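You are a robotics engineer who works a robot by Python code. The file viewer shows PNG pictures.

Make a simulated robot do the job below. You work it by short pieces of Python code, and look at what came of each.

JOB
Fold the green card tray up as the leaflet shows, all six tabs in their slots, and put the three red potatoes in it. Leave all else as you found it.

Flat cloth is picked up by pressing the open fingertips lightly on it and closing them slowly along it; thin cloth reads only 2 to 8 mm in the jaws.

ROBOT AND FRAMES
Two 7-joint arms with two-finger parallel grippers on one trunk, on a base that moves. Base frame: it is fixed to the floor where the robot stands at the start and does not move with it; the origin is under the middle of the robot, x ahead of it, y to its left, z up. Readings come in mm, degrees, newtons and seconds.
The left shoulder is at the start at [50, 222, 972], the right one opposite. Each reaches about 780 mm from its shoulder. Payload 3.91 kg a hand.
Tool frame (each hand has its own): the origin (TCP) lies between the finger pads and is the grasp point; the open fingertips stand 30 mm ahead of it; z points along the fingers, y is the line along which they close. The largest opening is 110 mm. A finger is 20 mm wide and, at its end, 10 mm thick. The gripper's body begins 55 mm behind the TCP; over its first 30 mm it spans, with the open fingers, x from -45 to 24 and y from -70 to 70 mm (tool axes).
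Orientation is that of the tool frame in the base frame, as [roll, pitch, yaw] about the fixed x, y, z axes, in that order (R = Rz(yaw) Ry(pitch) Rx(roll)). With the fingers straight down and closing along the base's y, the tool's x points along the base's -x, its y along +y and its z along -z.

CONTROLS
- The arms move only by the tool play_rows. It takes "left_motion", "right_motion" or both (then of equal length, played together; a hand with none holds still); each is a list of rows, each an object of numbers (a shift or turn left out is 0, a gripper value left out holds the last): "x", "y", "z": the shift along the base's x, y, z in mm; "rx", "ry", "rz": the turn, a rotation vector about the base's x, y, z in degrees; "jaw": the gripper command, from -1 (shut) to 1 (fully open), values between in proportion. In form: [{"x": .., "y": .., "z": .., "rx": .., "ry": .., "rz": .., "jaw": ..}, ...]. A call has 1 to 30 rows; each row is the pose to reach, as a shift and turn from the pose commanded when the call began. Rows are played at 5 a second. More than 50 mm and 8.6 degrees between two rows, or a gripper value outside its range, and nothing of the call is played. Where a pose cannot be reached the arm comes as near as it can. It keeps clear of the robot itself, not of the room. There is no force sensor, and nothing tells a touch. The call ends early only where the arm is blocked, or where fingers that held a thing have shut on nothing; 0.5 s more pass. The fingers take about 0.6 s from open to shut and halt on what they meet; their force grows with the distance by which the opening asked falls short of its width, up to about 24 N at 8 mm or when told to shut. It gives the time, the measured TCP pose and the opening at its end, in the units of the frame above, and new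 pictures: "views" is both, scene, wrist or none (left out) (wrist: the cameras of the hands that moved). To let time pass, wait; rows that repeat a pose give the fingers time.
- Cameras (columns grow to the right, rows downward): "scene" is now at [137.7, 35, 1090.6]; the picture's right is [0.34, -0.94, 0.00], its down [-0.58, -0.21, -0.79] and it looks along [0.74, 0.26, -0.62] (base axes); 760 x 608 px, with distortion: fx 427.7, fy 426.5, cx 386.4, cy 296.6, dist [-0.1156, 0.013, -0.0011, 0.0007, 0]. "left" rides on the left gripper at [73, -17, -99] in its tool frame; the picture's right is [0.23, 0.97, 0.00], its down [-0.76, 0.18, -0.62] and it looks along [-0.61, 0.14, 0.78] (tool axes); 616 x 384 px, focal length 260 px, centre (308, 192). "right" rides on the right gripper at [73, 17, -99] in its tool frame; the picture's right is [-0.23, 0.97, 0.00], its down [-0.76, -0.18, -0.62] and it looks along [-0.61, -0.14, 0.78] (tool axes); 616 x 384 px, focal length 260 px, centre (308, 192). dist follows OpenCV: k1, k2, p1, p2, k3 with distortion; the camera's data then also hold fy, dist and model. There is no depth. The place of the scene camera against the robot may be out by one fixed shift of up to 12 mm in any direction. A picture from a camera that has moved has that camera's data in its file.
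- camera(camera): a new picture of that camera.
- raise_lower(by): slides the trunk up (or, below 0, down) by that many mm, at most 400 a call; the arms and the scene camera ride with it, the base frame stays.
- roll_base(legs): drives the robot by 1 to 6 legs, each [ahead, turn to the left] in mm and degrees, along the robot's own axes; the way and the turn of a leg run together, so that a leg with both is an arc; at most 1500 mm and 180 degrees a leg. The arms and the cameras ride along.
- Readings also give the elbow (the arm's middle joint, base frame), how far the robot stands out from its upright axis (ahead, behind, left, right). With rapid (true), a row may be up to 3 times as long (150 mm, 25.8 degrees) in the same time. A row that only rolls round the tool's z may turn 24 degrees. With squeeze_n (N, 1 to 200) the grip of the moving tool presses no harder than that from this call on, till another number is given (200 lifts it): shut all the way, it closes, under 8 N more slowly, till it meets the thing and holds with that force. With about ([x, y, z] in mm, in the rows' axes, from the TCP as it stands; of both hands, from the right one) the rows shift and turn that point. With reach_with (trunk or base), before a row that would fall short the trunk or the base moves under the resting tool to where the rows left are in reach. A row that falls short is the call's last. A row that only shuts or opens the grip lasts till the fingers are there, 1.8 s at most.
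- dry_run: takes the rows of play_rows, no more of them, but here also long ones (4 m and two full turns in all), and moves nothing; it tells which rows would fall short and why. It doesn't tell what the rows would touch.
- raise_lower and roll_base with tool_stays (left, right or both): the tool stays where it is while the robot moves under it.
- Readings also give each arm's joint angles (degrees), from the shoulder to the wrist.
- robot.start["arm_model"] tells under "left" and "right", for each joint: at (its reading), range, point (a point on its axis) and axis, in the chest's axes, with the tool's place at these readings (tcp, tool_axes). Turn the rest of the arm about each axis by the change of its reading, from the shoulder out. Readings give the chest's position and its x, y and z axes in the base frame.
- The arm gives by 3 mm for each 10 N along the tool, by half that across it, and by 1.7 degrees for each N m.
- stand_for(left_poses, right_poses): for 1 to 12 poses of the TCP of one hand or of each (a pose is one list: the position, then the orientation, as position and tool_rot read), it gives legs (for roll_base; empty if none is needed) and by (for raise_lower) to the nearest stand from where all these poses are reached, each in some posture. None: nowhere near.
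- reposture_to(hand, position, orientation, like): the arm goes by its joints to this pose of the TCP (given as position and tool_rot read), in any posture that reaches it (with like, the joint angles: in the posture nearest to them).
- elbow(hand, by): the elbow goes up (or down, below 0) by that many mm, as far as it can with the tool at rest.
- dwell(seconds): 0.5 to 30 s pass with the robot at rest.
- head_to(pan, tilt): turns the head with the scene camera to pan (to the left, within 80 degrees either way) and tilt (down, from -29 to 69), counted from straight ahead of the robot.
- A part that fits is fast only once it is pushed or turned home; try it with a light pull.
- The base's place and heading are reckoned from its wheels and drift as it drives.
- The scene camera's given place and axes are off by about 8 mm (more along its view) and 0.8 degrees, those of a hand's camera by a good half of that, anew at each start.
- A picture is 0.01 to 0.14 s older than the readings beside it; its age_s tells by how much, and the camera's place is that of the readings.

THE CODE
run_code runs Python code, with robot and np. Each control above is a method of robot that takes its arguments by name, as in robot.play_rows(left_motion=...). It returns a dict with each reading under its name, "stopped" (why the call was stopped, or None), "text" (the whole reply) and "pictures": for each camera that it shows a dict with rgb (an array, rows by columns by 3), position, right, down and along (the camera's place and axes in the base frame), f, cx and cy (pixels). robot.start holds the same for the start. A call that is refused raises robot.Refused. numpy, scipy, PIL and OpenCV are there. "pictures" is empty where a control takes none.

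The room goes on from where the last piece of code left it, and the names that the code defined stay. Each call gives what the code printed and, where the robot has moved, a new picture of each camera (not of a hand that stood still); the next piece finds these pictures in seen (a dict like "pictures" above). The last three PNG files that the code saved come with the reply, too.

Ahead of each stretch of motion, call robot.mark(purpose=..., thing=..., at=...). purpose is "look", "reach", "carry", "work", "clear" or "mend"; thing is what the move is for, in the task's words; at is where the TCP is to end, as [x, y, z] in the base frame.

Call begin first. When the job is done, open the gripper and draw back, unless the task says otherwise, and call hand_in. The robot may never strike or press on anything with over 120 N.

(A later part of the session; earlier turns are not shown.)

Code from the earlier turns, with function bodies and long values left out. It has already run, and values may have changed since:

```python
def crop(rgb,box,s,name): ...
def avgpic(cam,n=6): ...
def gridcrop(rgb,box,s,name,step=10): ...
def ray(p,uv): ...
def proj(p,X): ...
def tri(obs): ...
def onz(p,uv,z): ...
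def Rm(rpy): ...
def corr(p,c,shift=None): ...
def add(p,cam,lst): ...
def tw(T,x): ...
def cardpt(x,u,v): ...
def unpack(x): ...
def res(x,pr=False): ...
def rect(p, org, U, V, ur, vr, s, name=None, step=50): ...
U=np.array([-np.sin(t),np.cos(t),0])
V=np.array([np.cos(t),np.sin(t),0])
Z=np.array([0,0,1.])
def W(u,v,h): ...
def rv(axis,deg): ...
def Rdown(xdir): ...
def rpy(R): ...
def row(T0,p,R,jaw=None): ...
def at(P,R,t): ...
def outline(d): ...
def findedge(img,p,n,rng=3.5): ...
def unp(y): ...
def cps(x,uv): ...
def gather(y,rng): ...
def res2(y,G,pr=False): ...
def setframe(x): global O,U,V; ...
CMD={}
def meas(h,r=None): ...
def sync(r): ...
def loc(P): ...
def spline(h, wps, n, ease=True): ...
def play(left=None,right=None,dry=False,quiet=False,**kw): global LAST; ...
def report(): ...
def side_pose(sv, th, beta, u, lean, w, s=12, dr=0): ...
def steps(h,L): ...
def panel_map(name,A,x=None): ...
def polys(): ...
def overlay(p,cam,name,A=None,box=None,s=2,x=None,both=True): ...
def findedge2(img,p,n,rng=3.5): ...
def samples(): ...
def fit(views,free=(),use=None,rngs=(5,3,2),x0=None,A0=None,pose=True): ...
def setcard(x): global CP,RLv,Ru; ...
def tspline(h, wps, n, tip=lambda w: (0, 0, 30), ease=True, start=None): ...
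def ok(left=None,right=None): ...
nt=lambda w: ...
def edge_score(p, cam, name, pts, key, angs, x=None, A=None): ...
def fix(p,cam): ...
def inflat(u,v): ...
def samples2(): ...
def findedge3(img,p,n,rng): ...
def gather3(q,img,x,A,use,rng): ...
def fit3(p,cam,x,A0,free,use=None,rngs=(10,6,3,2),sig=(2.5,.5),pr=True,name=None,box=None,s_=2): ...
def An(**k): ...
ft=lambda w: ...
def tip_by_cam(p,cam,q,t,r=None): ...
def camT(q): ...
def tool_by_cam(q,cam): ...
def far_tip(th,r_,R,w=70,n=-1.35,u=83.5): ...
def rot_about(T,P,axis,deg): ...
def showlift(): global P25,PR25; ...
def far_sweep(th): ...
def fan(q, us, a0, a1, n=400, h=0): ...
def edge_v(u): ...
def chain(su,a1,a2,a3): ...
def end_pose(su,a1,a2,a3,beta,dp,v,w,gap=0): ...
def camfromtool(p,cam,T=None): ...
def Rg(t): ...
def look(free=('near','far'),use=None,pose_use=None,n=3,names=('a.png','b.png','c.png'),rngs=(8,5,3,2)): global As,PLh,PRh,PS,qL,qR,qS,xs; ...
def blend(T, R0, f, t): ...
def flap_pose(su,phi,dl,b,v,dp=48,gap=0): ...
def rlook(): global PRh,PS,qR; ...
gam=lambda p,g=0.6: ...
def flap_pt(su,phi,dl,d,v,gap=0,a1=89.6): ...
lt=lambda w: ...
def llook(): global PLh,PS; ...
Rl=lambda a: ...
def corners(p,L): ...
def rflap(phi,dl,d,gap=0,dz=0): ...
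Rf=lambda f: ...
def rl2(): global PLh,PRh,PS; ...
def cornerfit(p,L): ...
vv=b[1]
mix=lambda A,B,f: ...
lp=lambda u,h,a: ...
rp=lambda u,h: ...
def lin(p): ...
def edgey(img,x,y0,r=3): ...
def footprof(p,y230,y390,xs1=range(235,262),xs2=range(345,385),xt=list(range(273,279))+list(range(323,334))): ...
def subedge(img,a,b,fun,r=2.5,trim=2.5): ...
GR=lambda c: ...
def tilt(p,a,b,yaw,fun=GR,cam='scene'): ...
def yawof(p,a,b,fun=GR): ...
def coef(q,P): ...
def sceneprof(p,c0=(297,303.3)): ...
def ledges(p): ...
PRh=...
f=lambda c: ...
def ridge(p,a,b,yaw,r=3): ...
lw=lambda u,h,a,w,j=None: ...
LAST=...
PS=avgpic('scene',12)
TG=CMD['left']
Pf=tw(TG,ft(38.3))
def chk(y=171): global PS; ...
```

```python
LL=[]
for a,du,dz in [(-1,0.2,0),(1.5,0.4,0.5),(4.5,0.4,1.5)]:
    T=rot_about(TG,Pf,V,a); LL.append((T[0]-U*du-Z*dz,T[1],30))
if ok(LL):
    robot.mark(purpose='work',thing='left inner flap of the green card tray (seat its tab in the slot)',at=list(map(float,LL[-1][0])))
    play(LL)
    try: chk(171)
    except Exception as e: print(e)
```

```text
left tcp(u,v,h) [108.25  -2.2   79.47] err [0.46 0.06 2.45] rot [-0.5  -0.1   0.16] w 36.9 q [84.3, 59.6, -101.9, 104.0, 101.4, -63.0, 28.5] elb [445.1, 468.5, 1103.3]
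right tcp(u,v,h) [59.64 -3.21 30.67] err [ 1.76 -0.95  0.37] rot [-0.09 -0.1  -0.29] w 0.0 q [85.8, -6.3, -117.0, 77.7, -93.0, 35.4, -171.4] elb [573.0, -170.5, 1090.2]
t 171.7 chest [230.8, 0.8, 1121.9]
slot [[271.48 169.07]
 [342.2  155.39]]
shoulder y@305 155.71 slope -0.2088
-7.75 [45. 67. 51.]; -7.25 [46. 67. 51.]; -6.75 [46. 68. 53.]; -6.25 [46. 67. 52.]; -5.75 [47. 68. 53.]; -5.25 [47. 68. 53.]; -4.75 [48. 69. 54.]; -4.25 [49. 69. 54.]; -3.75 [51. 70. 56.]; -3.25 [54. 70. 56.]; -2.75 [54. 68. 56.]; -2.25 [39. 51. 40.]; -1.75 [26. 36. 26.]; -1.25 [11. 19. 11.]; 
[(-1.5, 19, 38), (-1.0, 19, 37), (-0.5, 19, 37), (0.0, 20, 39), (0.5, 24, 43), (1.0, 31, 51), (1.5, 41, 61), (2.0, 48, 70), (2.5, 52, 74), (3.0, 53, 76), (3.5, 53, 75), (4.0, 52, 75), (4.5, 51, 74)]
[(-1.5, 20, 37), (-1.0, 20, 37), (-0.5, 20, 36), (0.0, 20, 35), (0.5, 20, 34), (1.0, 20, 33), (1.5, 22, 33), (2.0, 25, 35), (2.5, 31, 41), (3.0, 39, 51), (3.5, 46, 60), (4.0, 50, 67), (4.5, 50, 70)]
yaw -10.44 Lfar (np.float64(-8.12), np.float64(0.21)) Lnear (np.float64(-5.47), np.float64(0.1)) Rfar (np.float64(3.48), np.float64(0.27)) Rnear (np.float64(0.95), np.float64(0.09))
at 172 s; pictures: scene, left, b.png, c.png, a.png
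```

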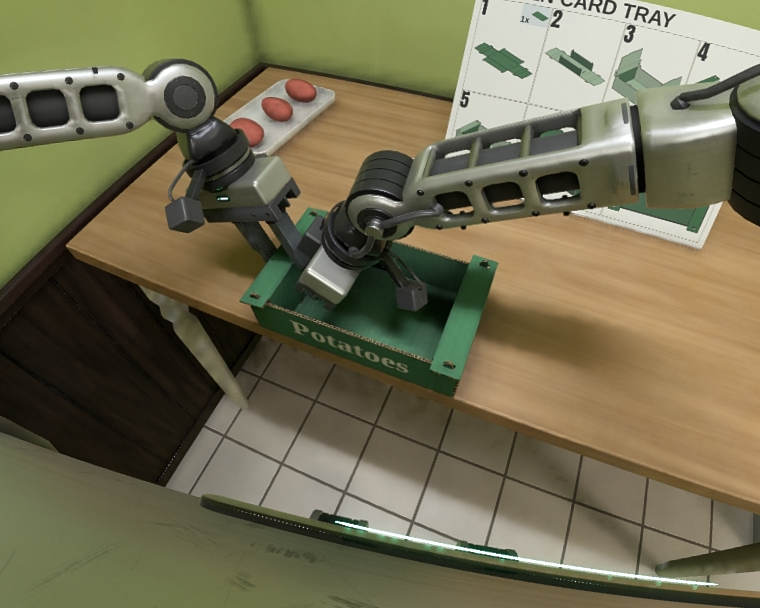

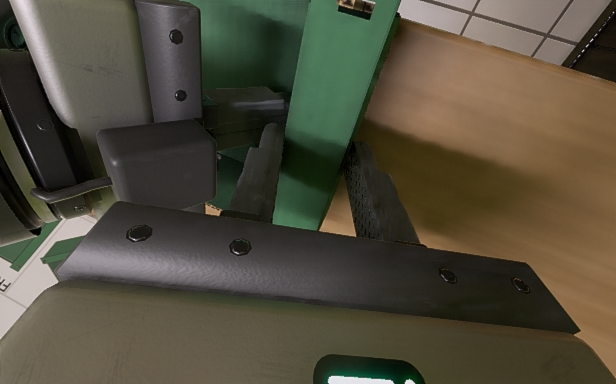

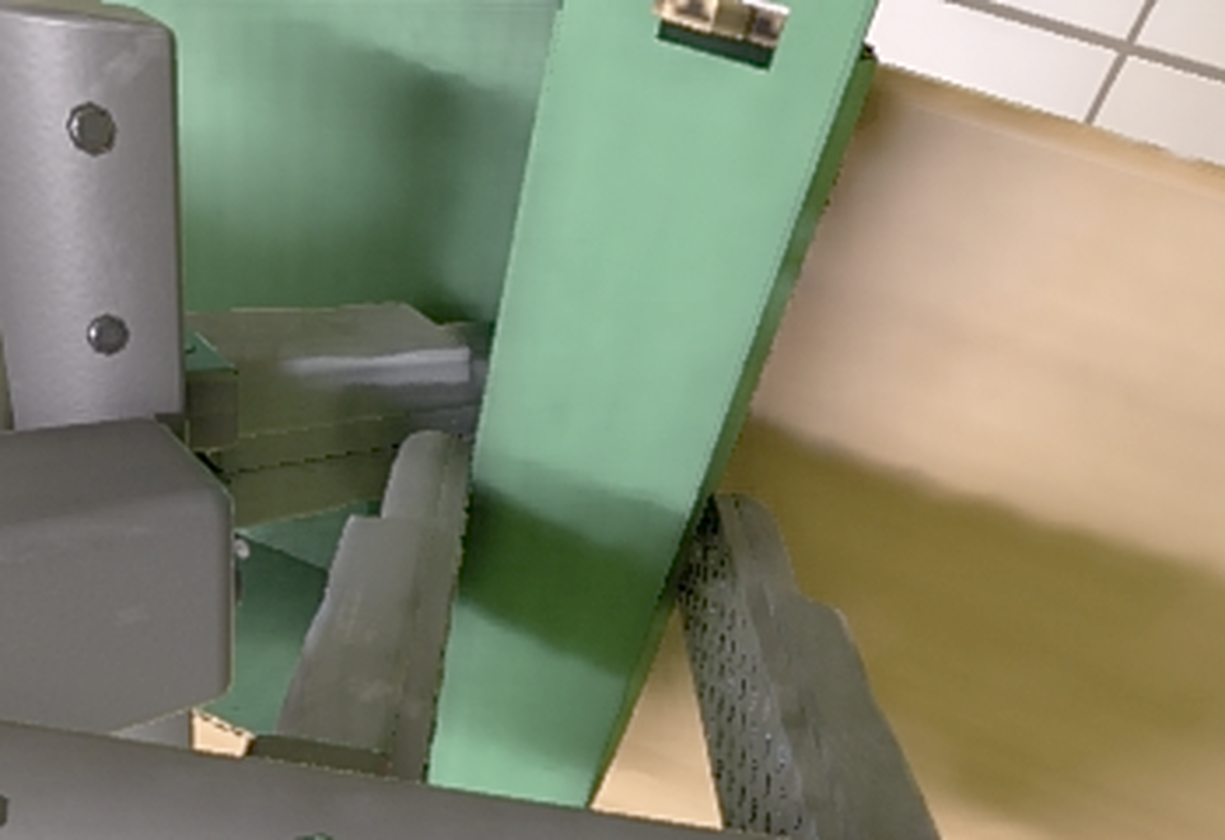

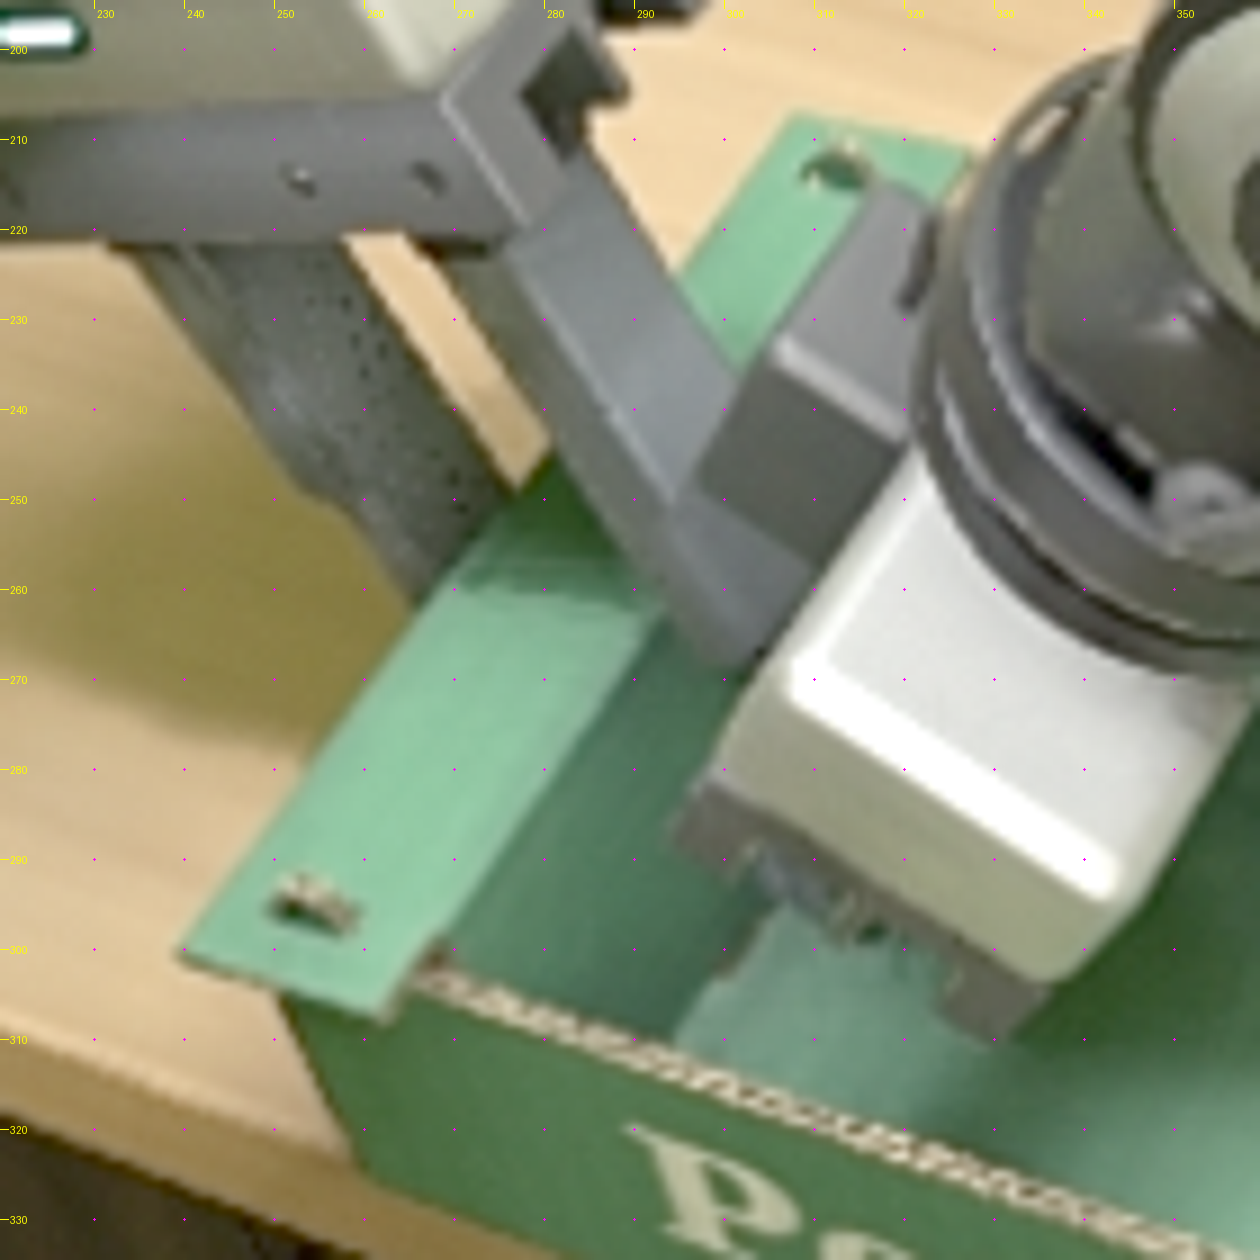

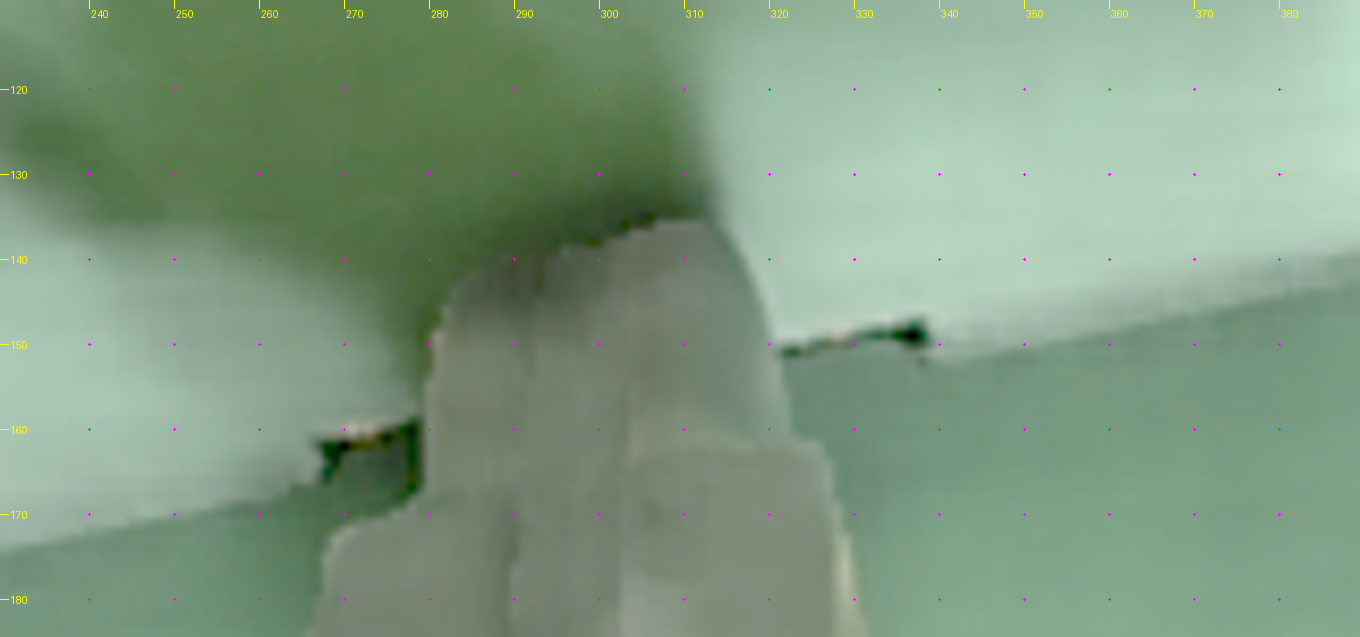

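```python
li=lambda u,h,a,w=44:(*at(W(u,vv,h),Rl(a),nt(w)),w)
pL,RL_=CMD['left']; print(loc(tw(CMD['left'],nt(44))))
LL=[(pL+Z*2,RL_,44),li(82,69,23),li(90,72,26)]
if ok(LL):
    play(LL,squeeze_n=200)
    try: chk(174)
    except Exception as e: print(e)
```

```text
[76.67 -2.26 56.62]
left tcp(u,v,h) [121.92  -2.    88.77] err [-1.01  0.26 -0.55] rot [-0.2   0.2  -0.04] w 43.9 q [83.0, 62.1, -99.5, 101.0, 108.4, -64.1, 20.5] elb [438.6, 474.9, 1095.4]
right tcp(u,v,h) [59.56 -3.1  30.67] err [ 1.68 -0.83  0.37] rot [-0.09 -0.1  -0.29] w 0.0 q [85.9, -6.3, -117.0, 77.7, -93.0, 35.4, -171.4] elb [573.0, -170.5, 1090.2]
t 172.8 chest [231.0, 0.8, 1121.9]
slot [[271.69 169.24]
 [342.38 155.56]]
shoulder y@305 158.22 slope -0.2034
-7.75 [55. 78. 62.]; -7.25 [56. 79. 64.]; -6.75 [57. 79. 63.]; -6.25 [60. 80. 65.]; -5.75 [63. 81. 66.]; -5.25 [67. 82. 67.]; -4.75 [52. 64. 51.]; -4.25 [35. 44. 32.]; -3.75 [18. 26. 16.]; -3.25 [14. 22. 12.]; -2.75 [16. 25. 15.]; -2.25 [16. 26. 17.]; -1.75 [16. 28. 18.]; -1.25 [16. 28. 18.]; 
[(-1.5, 20, 39), (-1.0, 20, 38), (-0.5, 20, 38), (0.0, 21, 39), (0.5, 23, 43), (1.0, 30, 50), (1.5, 38, 59), (2.0, 46, 68), (2.5, 52, 75), (3.0, 54, 77), (3.5, 53, 77), (4.0, 53, 76), (4.5, 52, 75)]
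[(-1.5, 20, 39), (-1.0, 20, 38), (-0.5, 20, 37), (0.0, 20, 36), (0.5, 19, 35), (1.0, 17, 32), (1.5, 15, 30), (2.0, 15, 30), (2.5, 20, 35), (3.0, 30, 47), (3.5, 42, 60), (4.0, 49, 69), (4.5, 51, 72)]
yaw -10.43 Lfar (np.float64(-7.47), np.float64(0.21)) Lnear (np.float64(-7.05), np.float64(0.12)) Rfar (np.float64(3.61), np.float64(0.28)) Rnear (np.float64(1.64), np.float64(0.09))
at 173 s; pictures: scene, left, b.png, c.png, a.png
```

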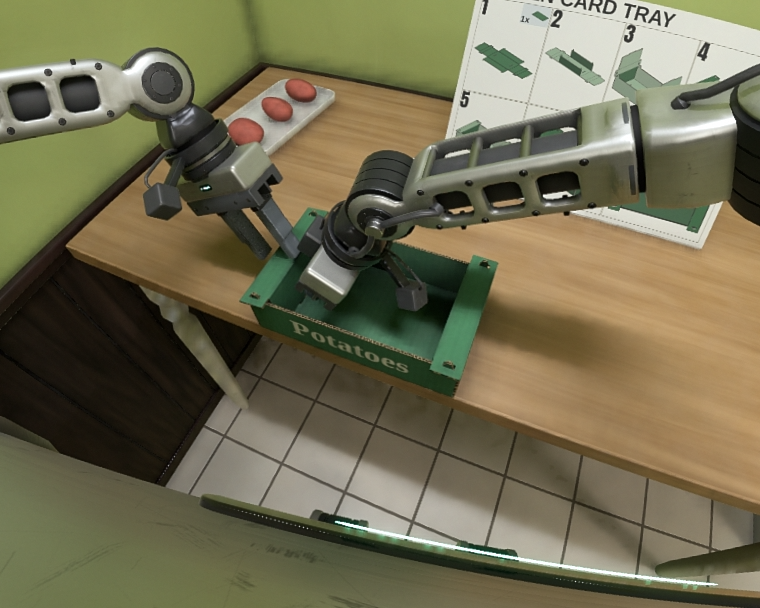

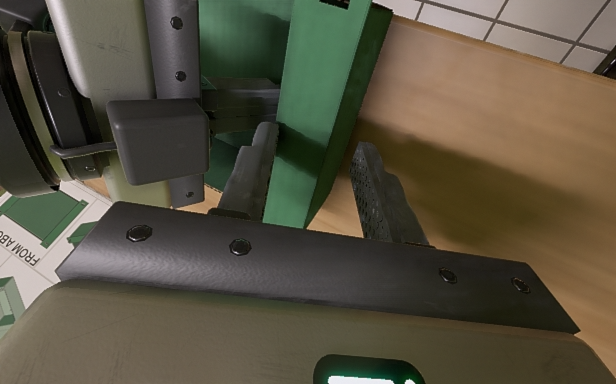

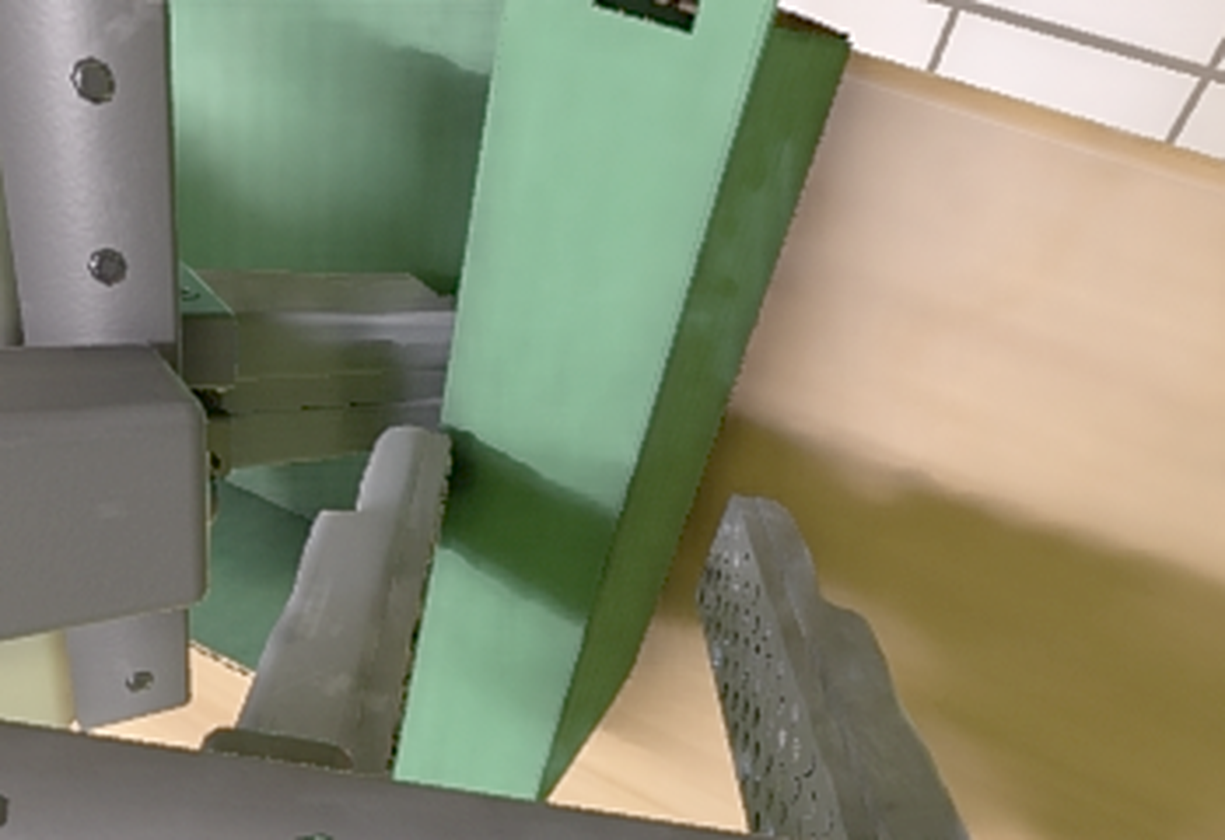

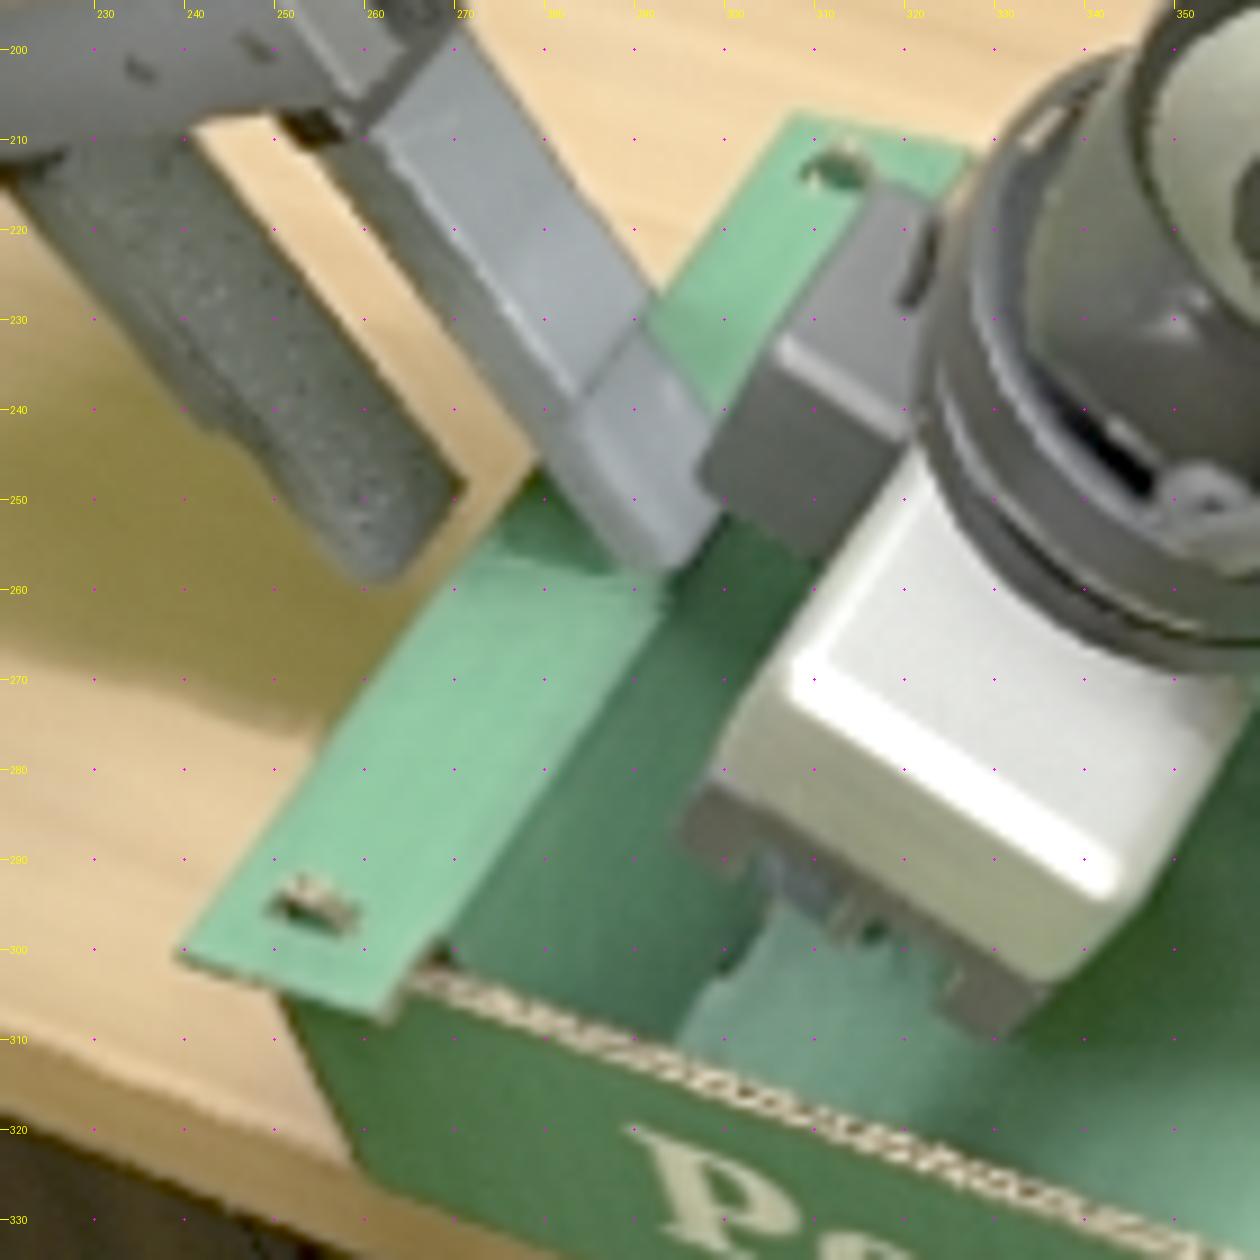

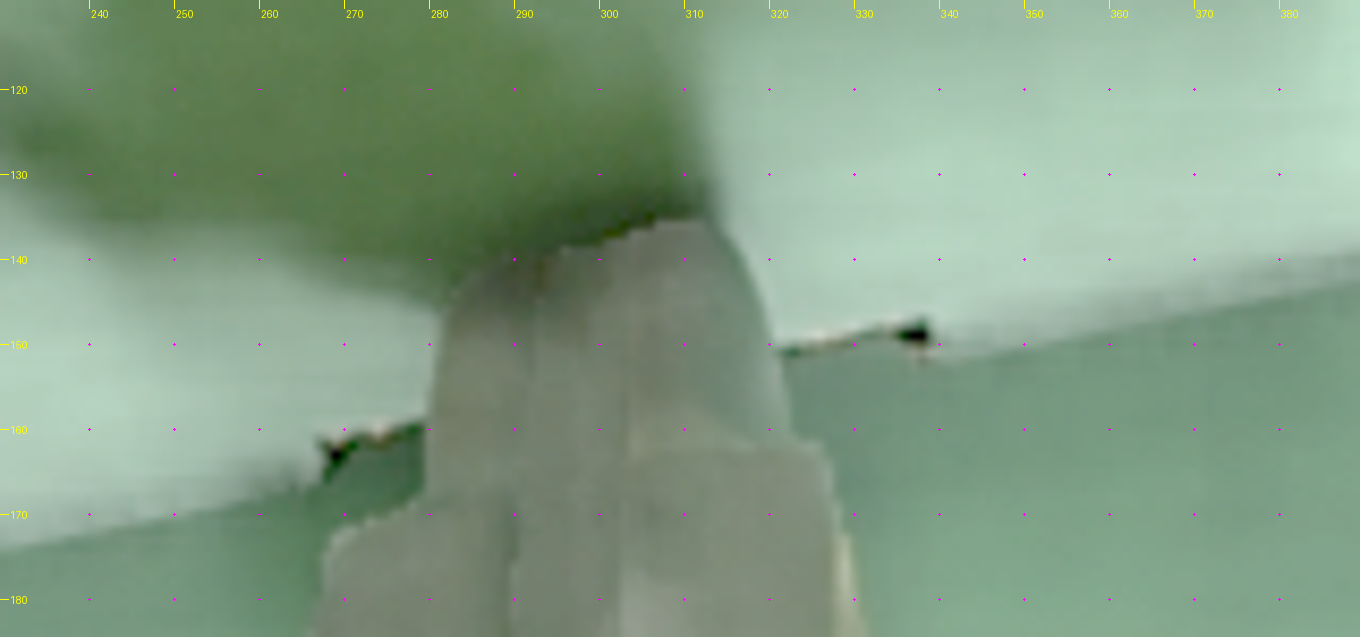

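```python
LL=[li(90,68,26),li(89.3,64.5,26),li(88.6,61.5,26)]
if ok(LL):
    robot.mark(purpose='work',thing='left ledge of the green card tray (press the tab into its slot)',at=list(map(float,LL[-1][0])))
    play(LL); print(loc(tw(meas('left'),nt(LAST['left_width']))))
    try: chk(172.5)
    except Exception as e: print(e)
```

```text
left tcp(u,v,h) [121.11  -1.96  83.77] err [-0.41  0.31  4.95] rot [-0.2  -0.6  -0.04] w 44.1 q [81.8, 62.0, -99.3, 100.3, 109.0, -63.3, 19.3] elb [434.9, 477.1, 1095.7]
right tcp(u,v,h) [59.37 -3.57 30.67] err [ 1.49 -1.31  0.37] rot [-0.09 -0.1  -0.29] w 0.0 q [85.8, -6.3, -117.0, 77.7, -93.0, 35.4, -171.5] elb [573.0, -170.5, 1090.2]
t 173.8 chest [231.2, 0.8, 1121.0]
[87.96 -1.92 66.81]
slot [[270.88 168.11]
 [340.78 154.46]]
shoulder y@305 156.84 slope -0.1991
-7.75 [56. 80. 64.]; -7.25 [55. 79. 63.]; -6.75 [55. 80. 64.]; -6.25 [56. 79. 64.]; -5.75 [57. 81. 65.]; -5.25 [58. 82. 66.]; -4.75 [60. 82. 67.]; -4.25 [61. 82. 68.]; -3.75 [60. 80. 67.]; -3.25 [40. 58. 46.]; -2.75 [24. 40. 29.]; -2.25 [15. 29. 19.]; -1.75 [11. 23. 14.]; -1.25 [12. 24. 15.]; 
[(-1.5, 19, 37), (-1.0, 19, 36), (-0.5, 18, 36), (0.0, 18, 35), (0.5, 19, 36), (1.0, 20, 37), (1.5, 23, 41), (2.0, 30, 49), (2.5, 39, 58), (3.0, 46, 65), (3.5, 49, 69), (4.0, 50, 70), (4.5, 50, 70)]
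[(-1.5, 20, 39), (-1.0, 19, 38), (-0.5, 19, 37), (0.0, 19, 36), (0.5, 19, 35), (1.0, 18, 35), (1.5, 19, 34), (2.0, 20, 35), (2.5, 24, 39), (3.0, 32, 47), (3.5, 41, 57), (4.0, 47, 66), (4.5, 50, 69)]
yaw -10.43 Lfar (np.float64(-4.62), np.float64(0.24)) Lnear (np.float64(-3.1), np.float64(0.12)) Rfar (np.float64(3.33), np.float64(0.28)) Rnear (np.float64(0.61), np.float64(0.12))
at 174 s; pictures: scene, left, b.png, c.png, a.png
```

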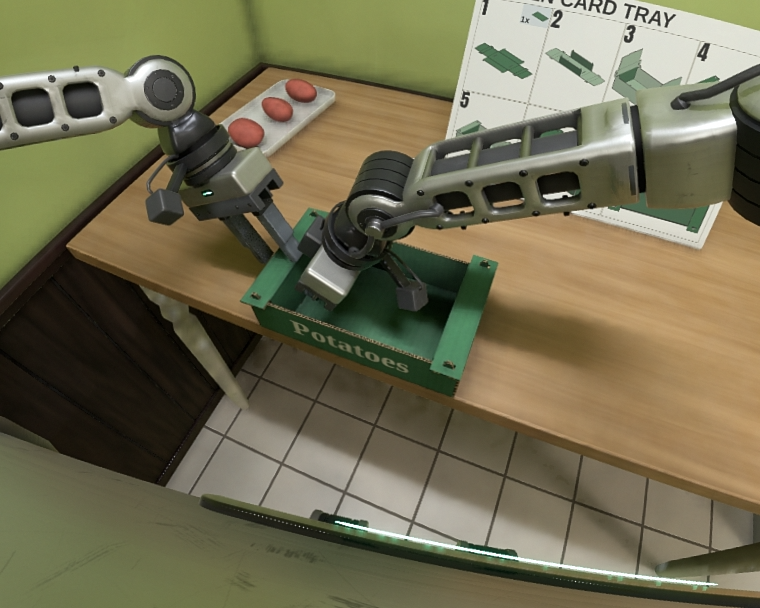

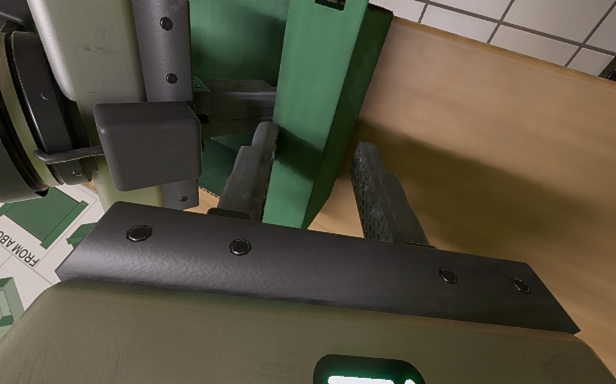

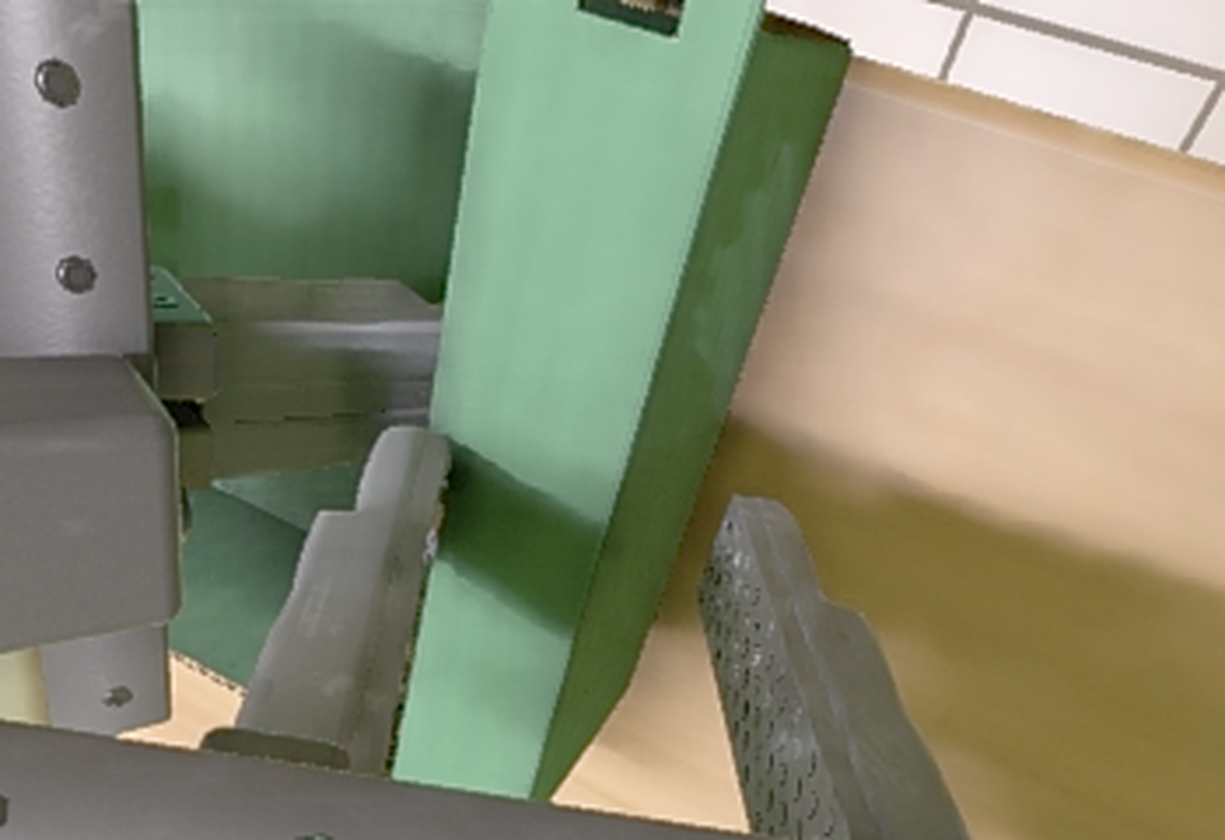

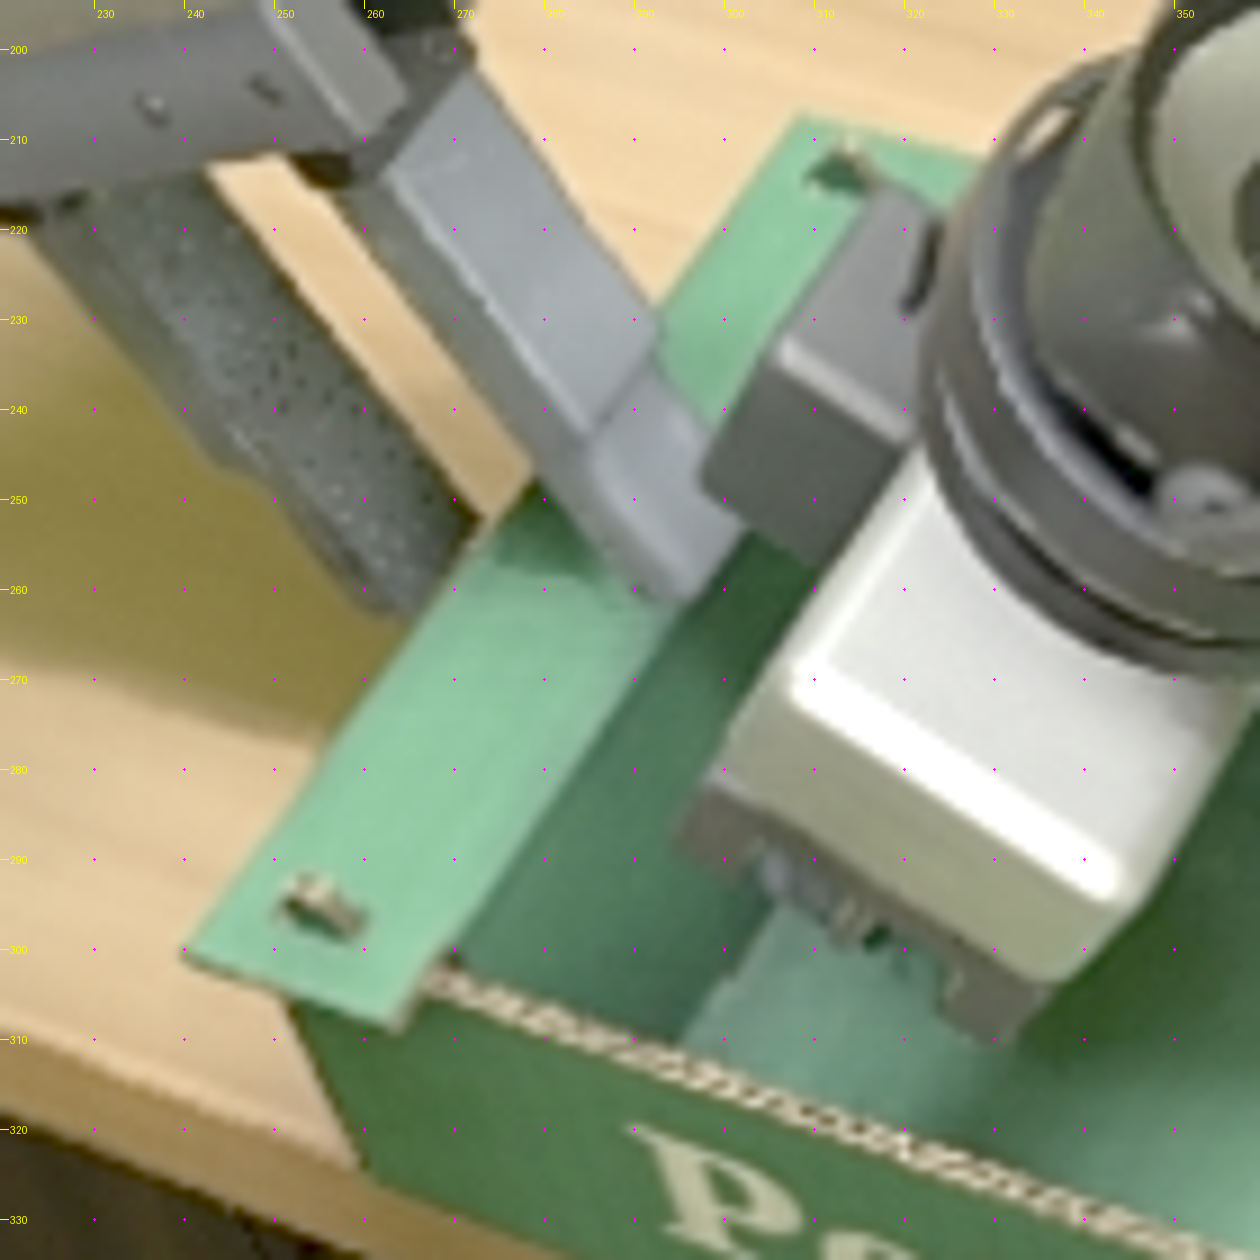

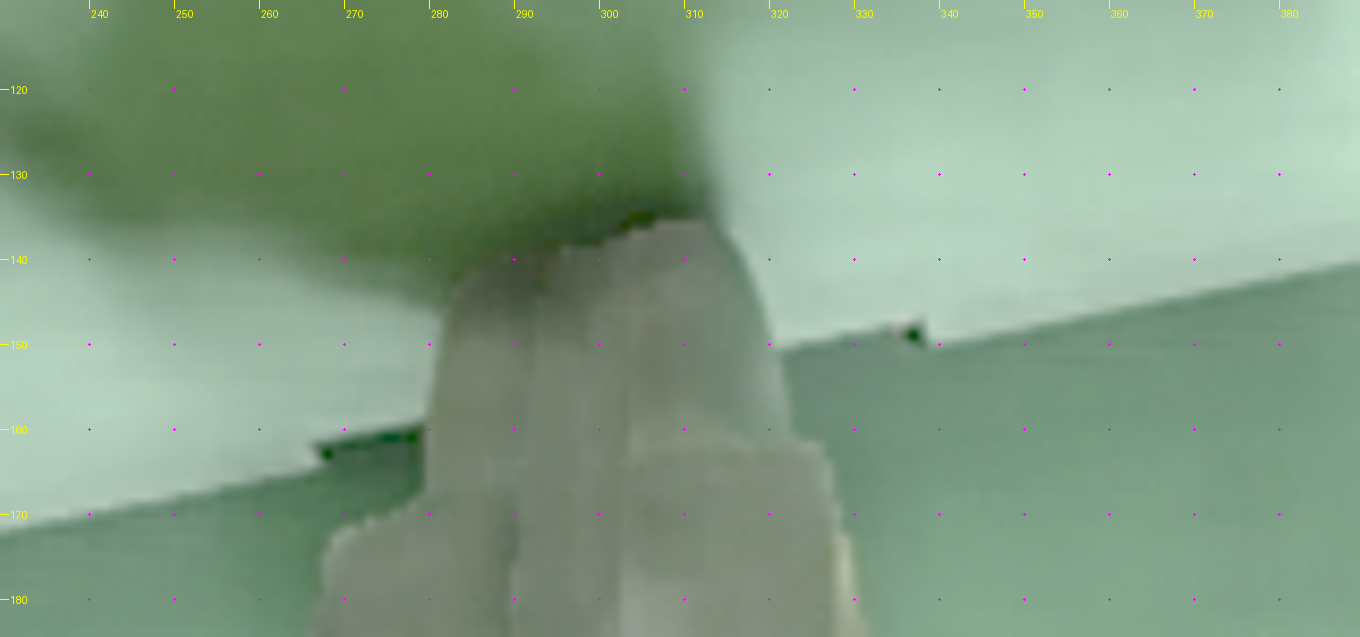

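```python
LL=[li(87.8,60,26),li(87,58.5,26)]; LR=[rp(79.5,11),rp(76,13)]
if ok(LL,LR):
    play(LL,LR); print(loc(tw(meas('left'),nt(LAST['left_width']))))
    try: chk(171.5)
    except Exception as e: print(e)
```

```text
left tcp(u,v,h) [120.65  -2.28  81.97] err [ 0.72 -0.01  6.15] rot [ 0.   -0.7  -0.04] w 44.5 q [81.4, 61.8, -99.2, 100.0, 109.2, -63.1, 19.0] elb [434.8, 477.5, 1092.1]
right tcp(u,v,h) [52.54 -3.11 35.07] err [-0.55 -0.85  0.27] rot [-0.18 -0.1  -0.33] w 0.0 q [86.6, -5.3, -117.1, 79.4, -93.4, 35.4, -170.6] elb [573.4, -174.3, 1097.5]
t 174.5 chest [231.0, 0.6, 1120.9]
[87.29 -2.3  65.16]
slot [[275.13 169.59]
 [342.47 156.55]]
shoulder y@305 156.02 slope -0.2001
-7.75 [57. 83. 65.]; -7.25 [57. 82. 65.]; -6.75 [58. 83. 66.]; -6.25 [57. 82. 65.]; -5.75 [58. 83. 66.]; -5.25 [57. 82. 66.]; -4.75 [59. 84. 67.]; -4.25 [59. 84. 68.]; -3.75 [63. 88. 71.]; -3.25 [63. 86. 70.]; -2.75 [66. 88. 73.]; -2.25 [48. 67. 54.]; -1.75 [26. 43. 31.]; -1.25 [17. 32. 21.]; 
[(-1.5, 19, 35), (-1.0, 18, 34), (-0.5, 18, 34), (0.0, 17, 33), (0.5, 18, 35), (1.0, 22, 40), (1.5, 31, 50), (2.0, 42, 62), (2.5, 51, 72), (3.0, 54, 77), (3.5, 54, 77), (4.0, 54, 77), (4.5, 54, 77)]
[(-1.5, 19, 35), (-1.0, 18, 34), (-0.5, 18, 33), (0.0, 18, 32), (0.5, 18, 32), (1.0, 18, 31), (1.5, 19, 32), (2.0, 24, 36), (2.5, 32, 45), (3.0, 43, 56), (3.5, 51, 67), (4.0, 55, 73), (4.5, 54, 75)]
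yaw -10.43 Lfar (np.float64(-2.78), np.float64(0.3)) Lnear (np.float64(0.5), np.float64(0.11)) Rfar (np.float64(3.22), np.float64(0.29)) Rnear (np.float64(1.28), np.float64(0.11))
at 174 s; pictures: scene, right, b.png, c.png, a.png
```

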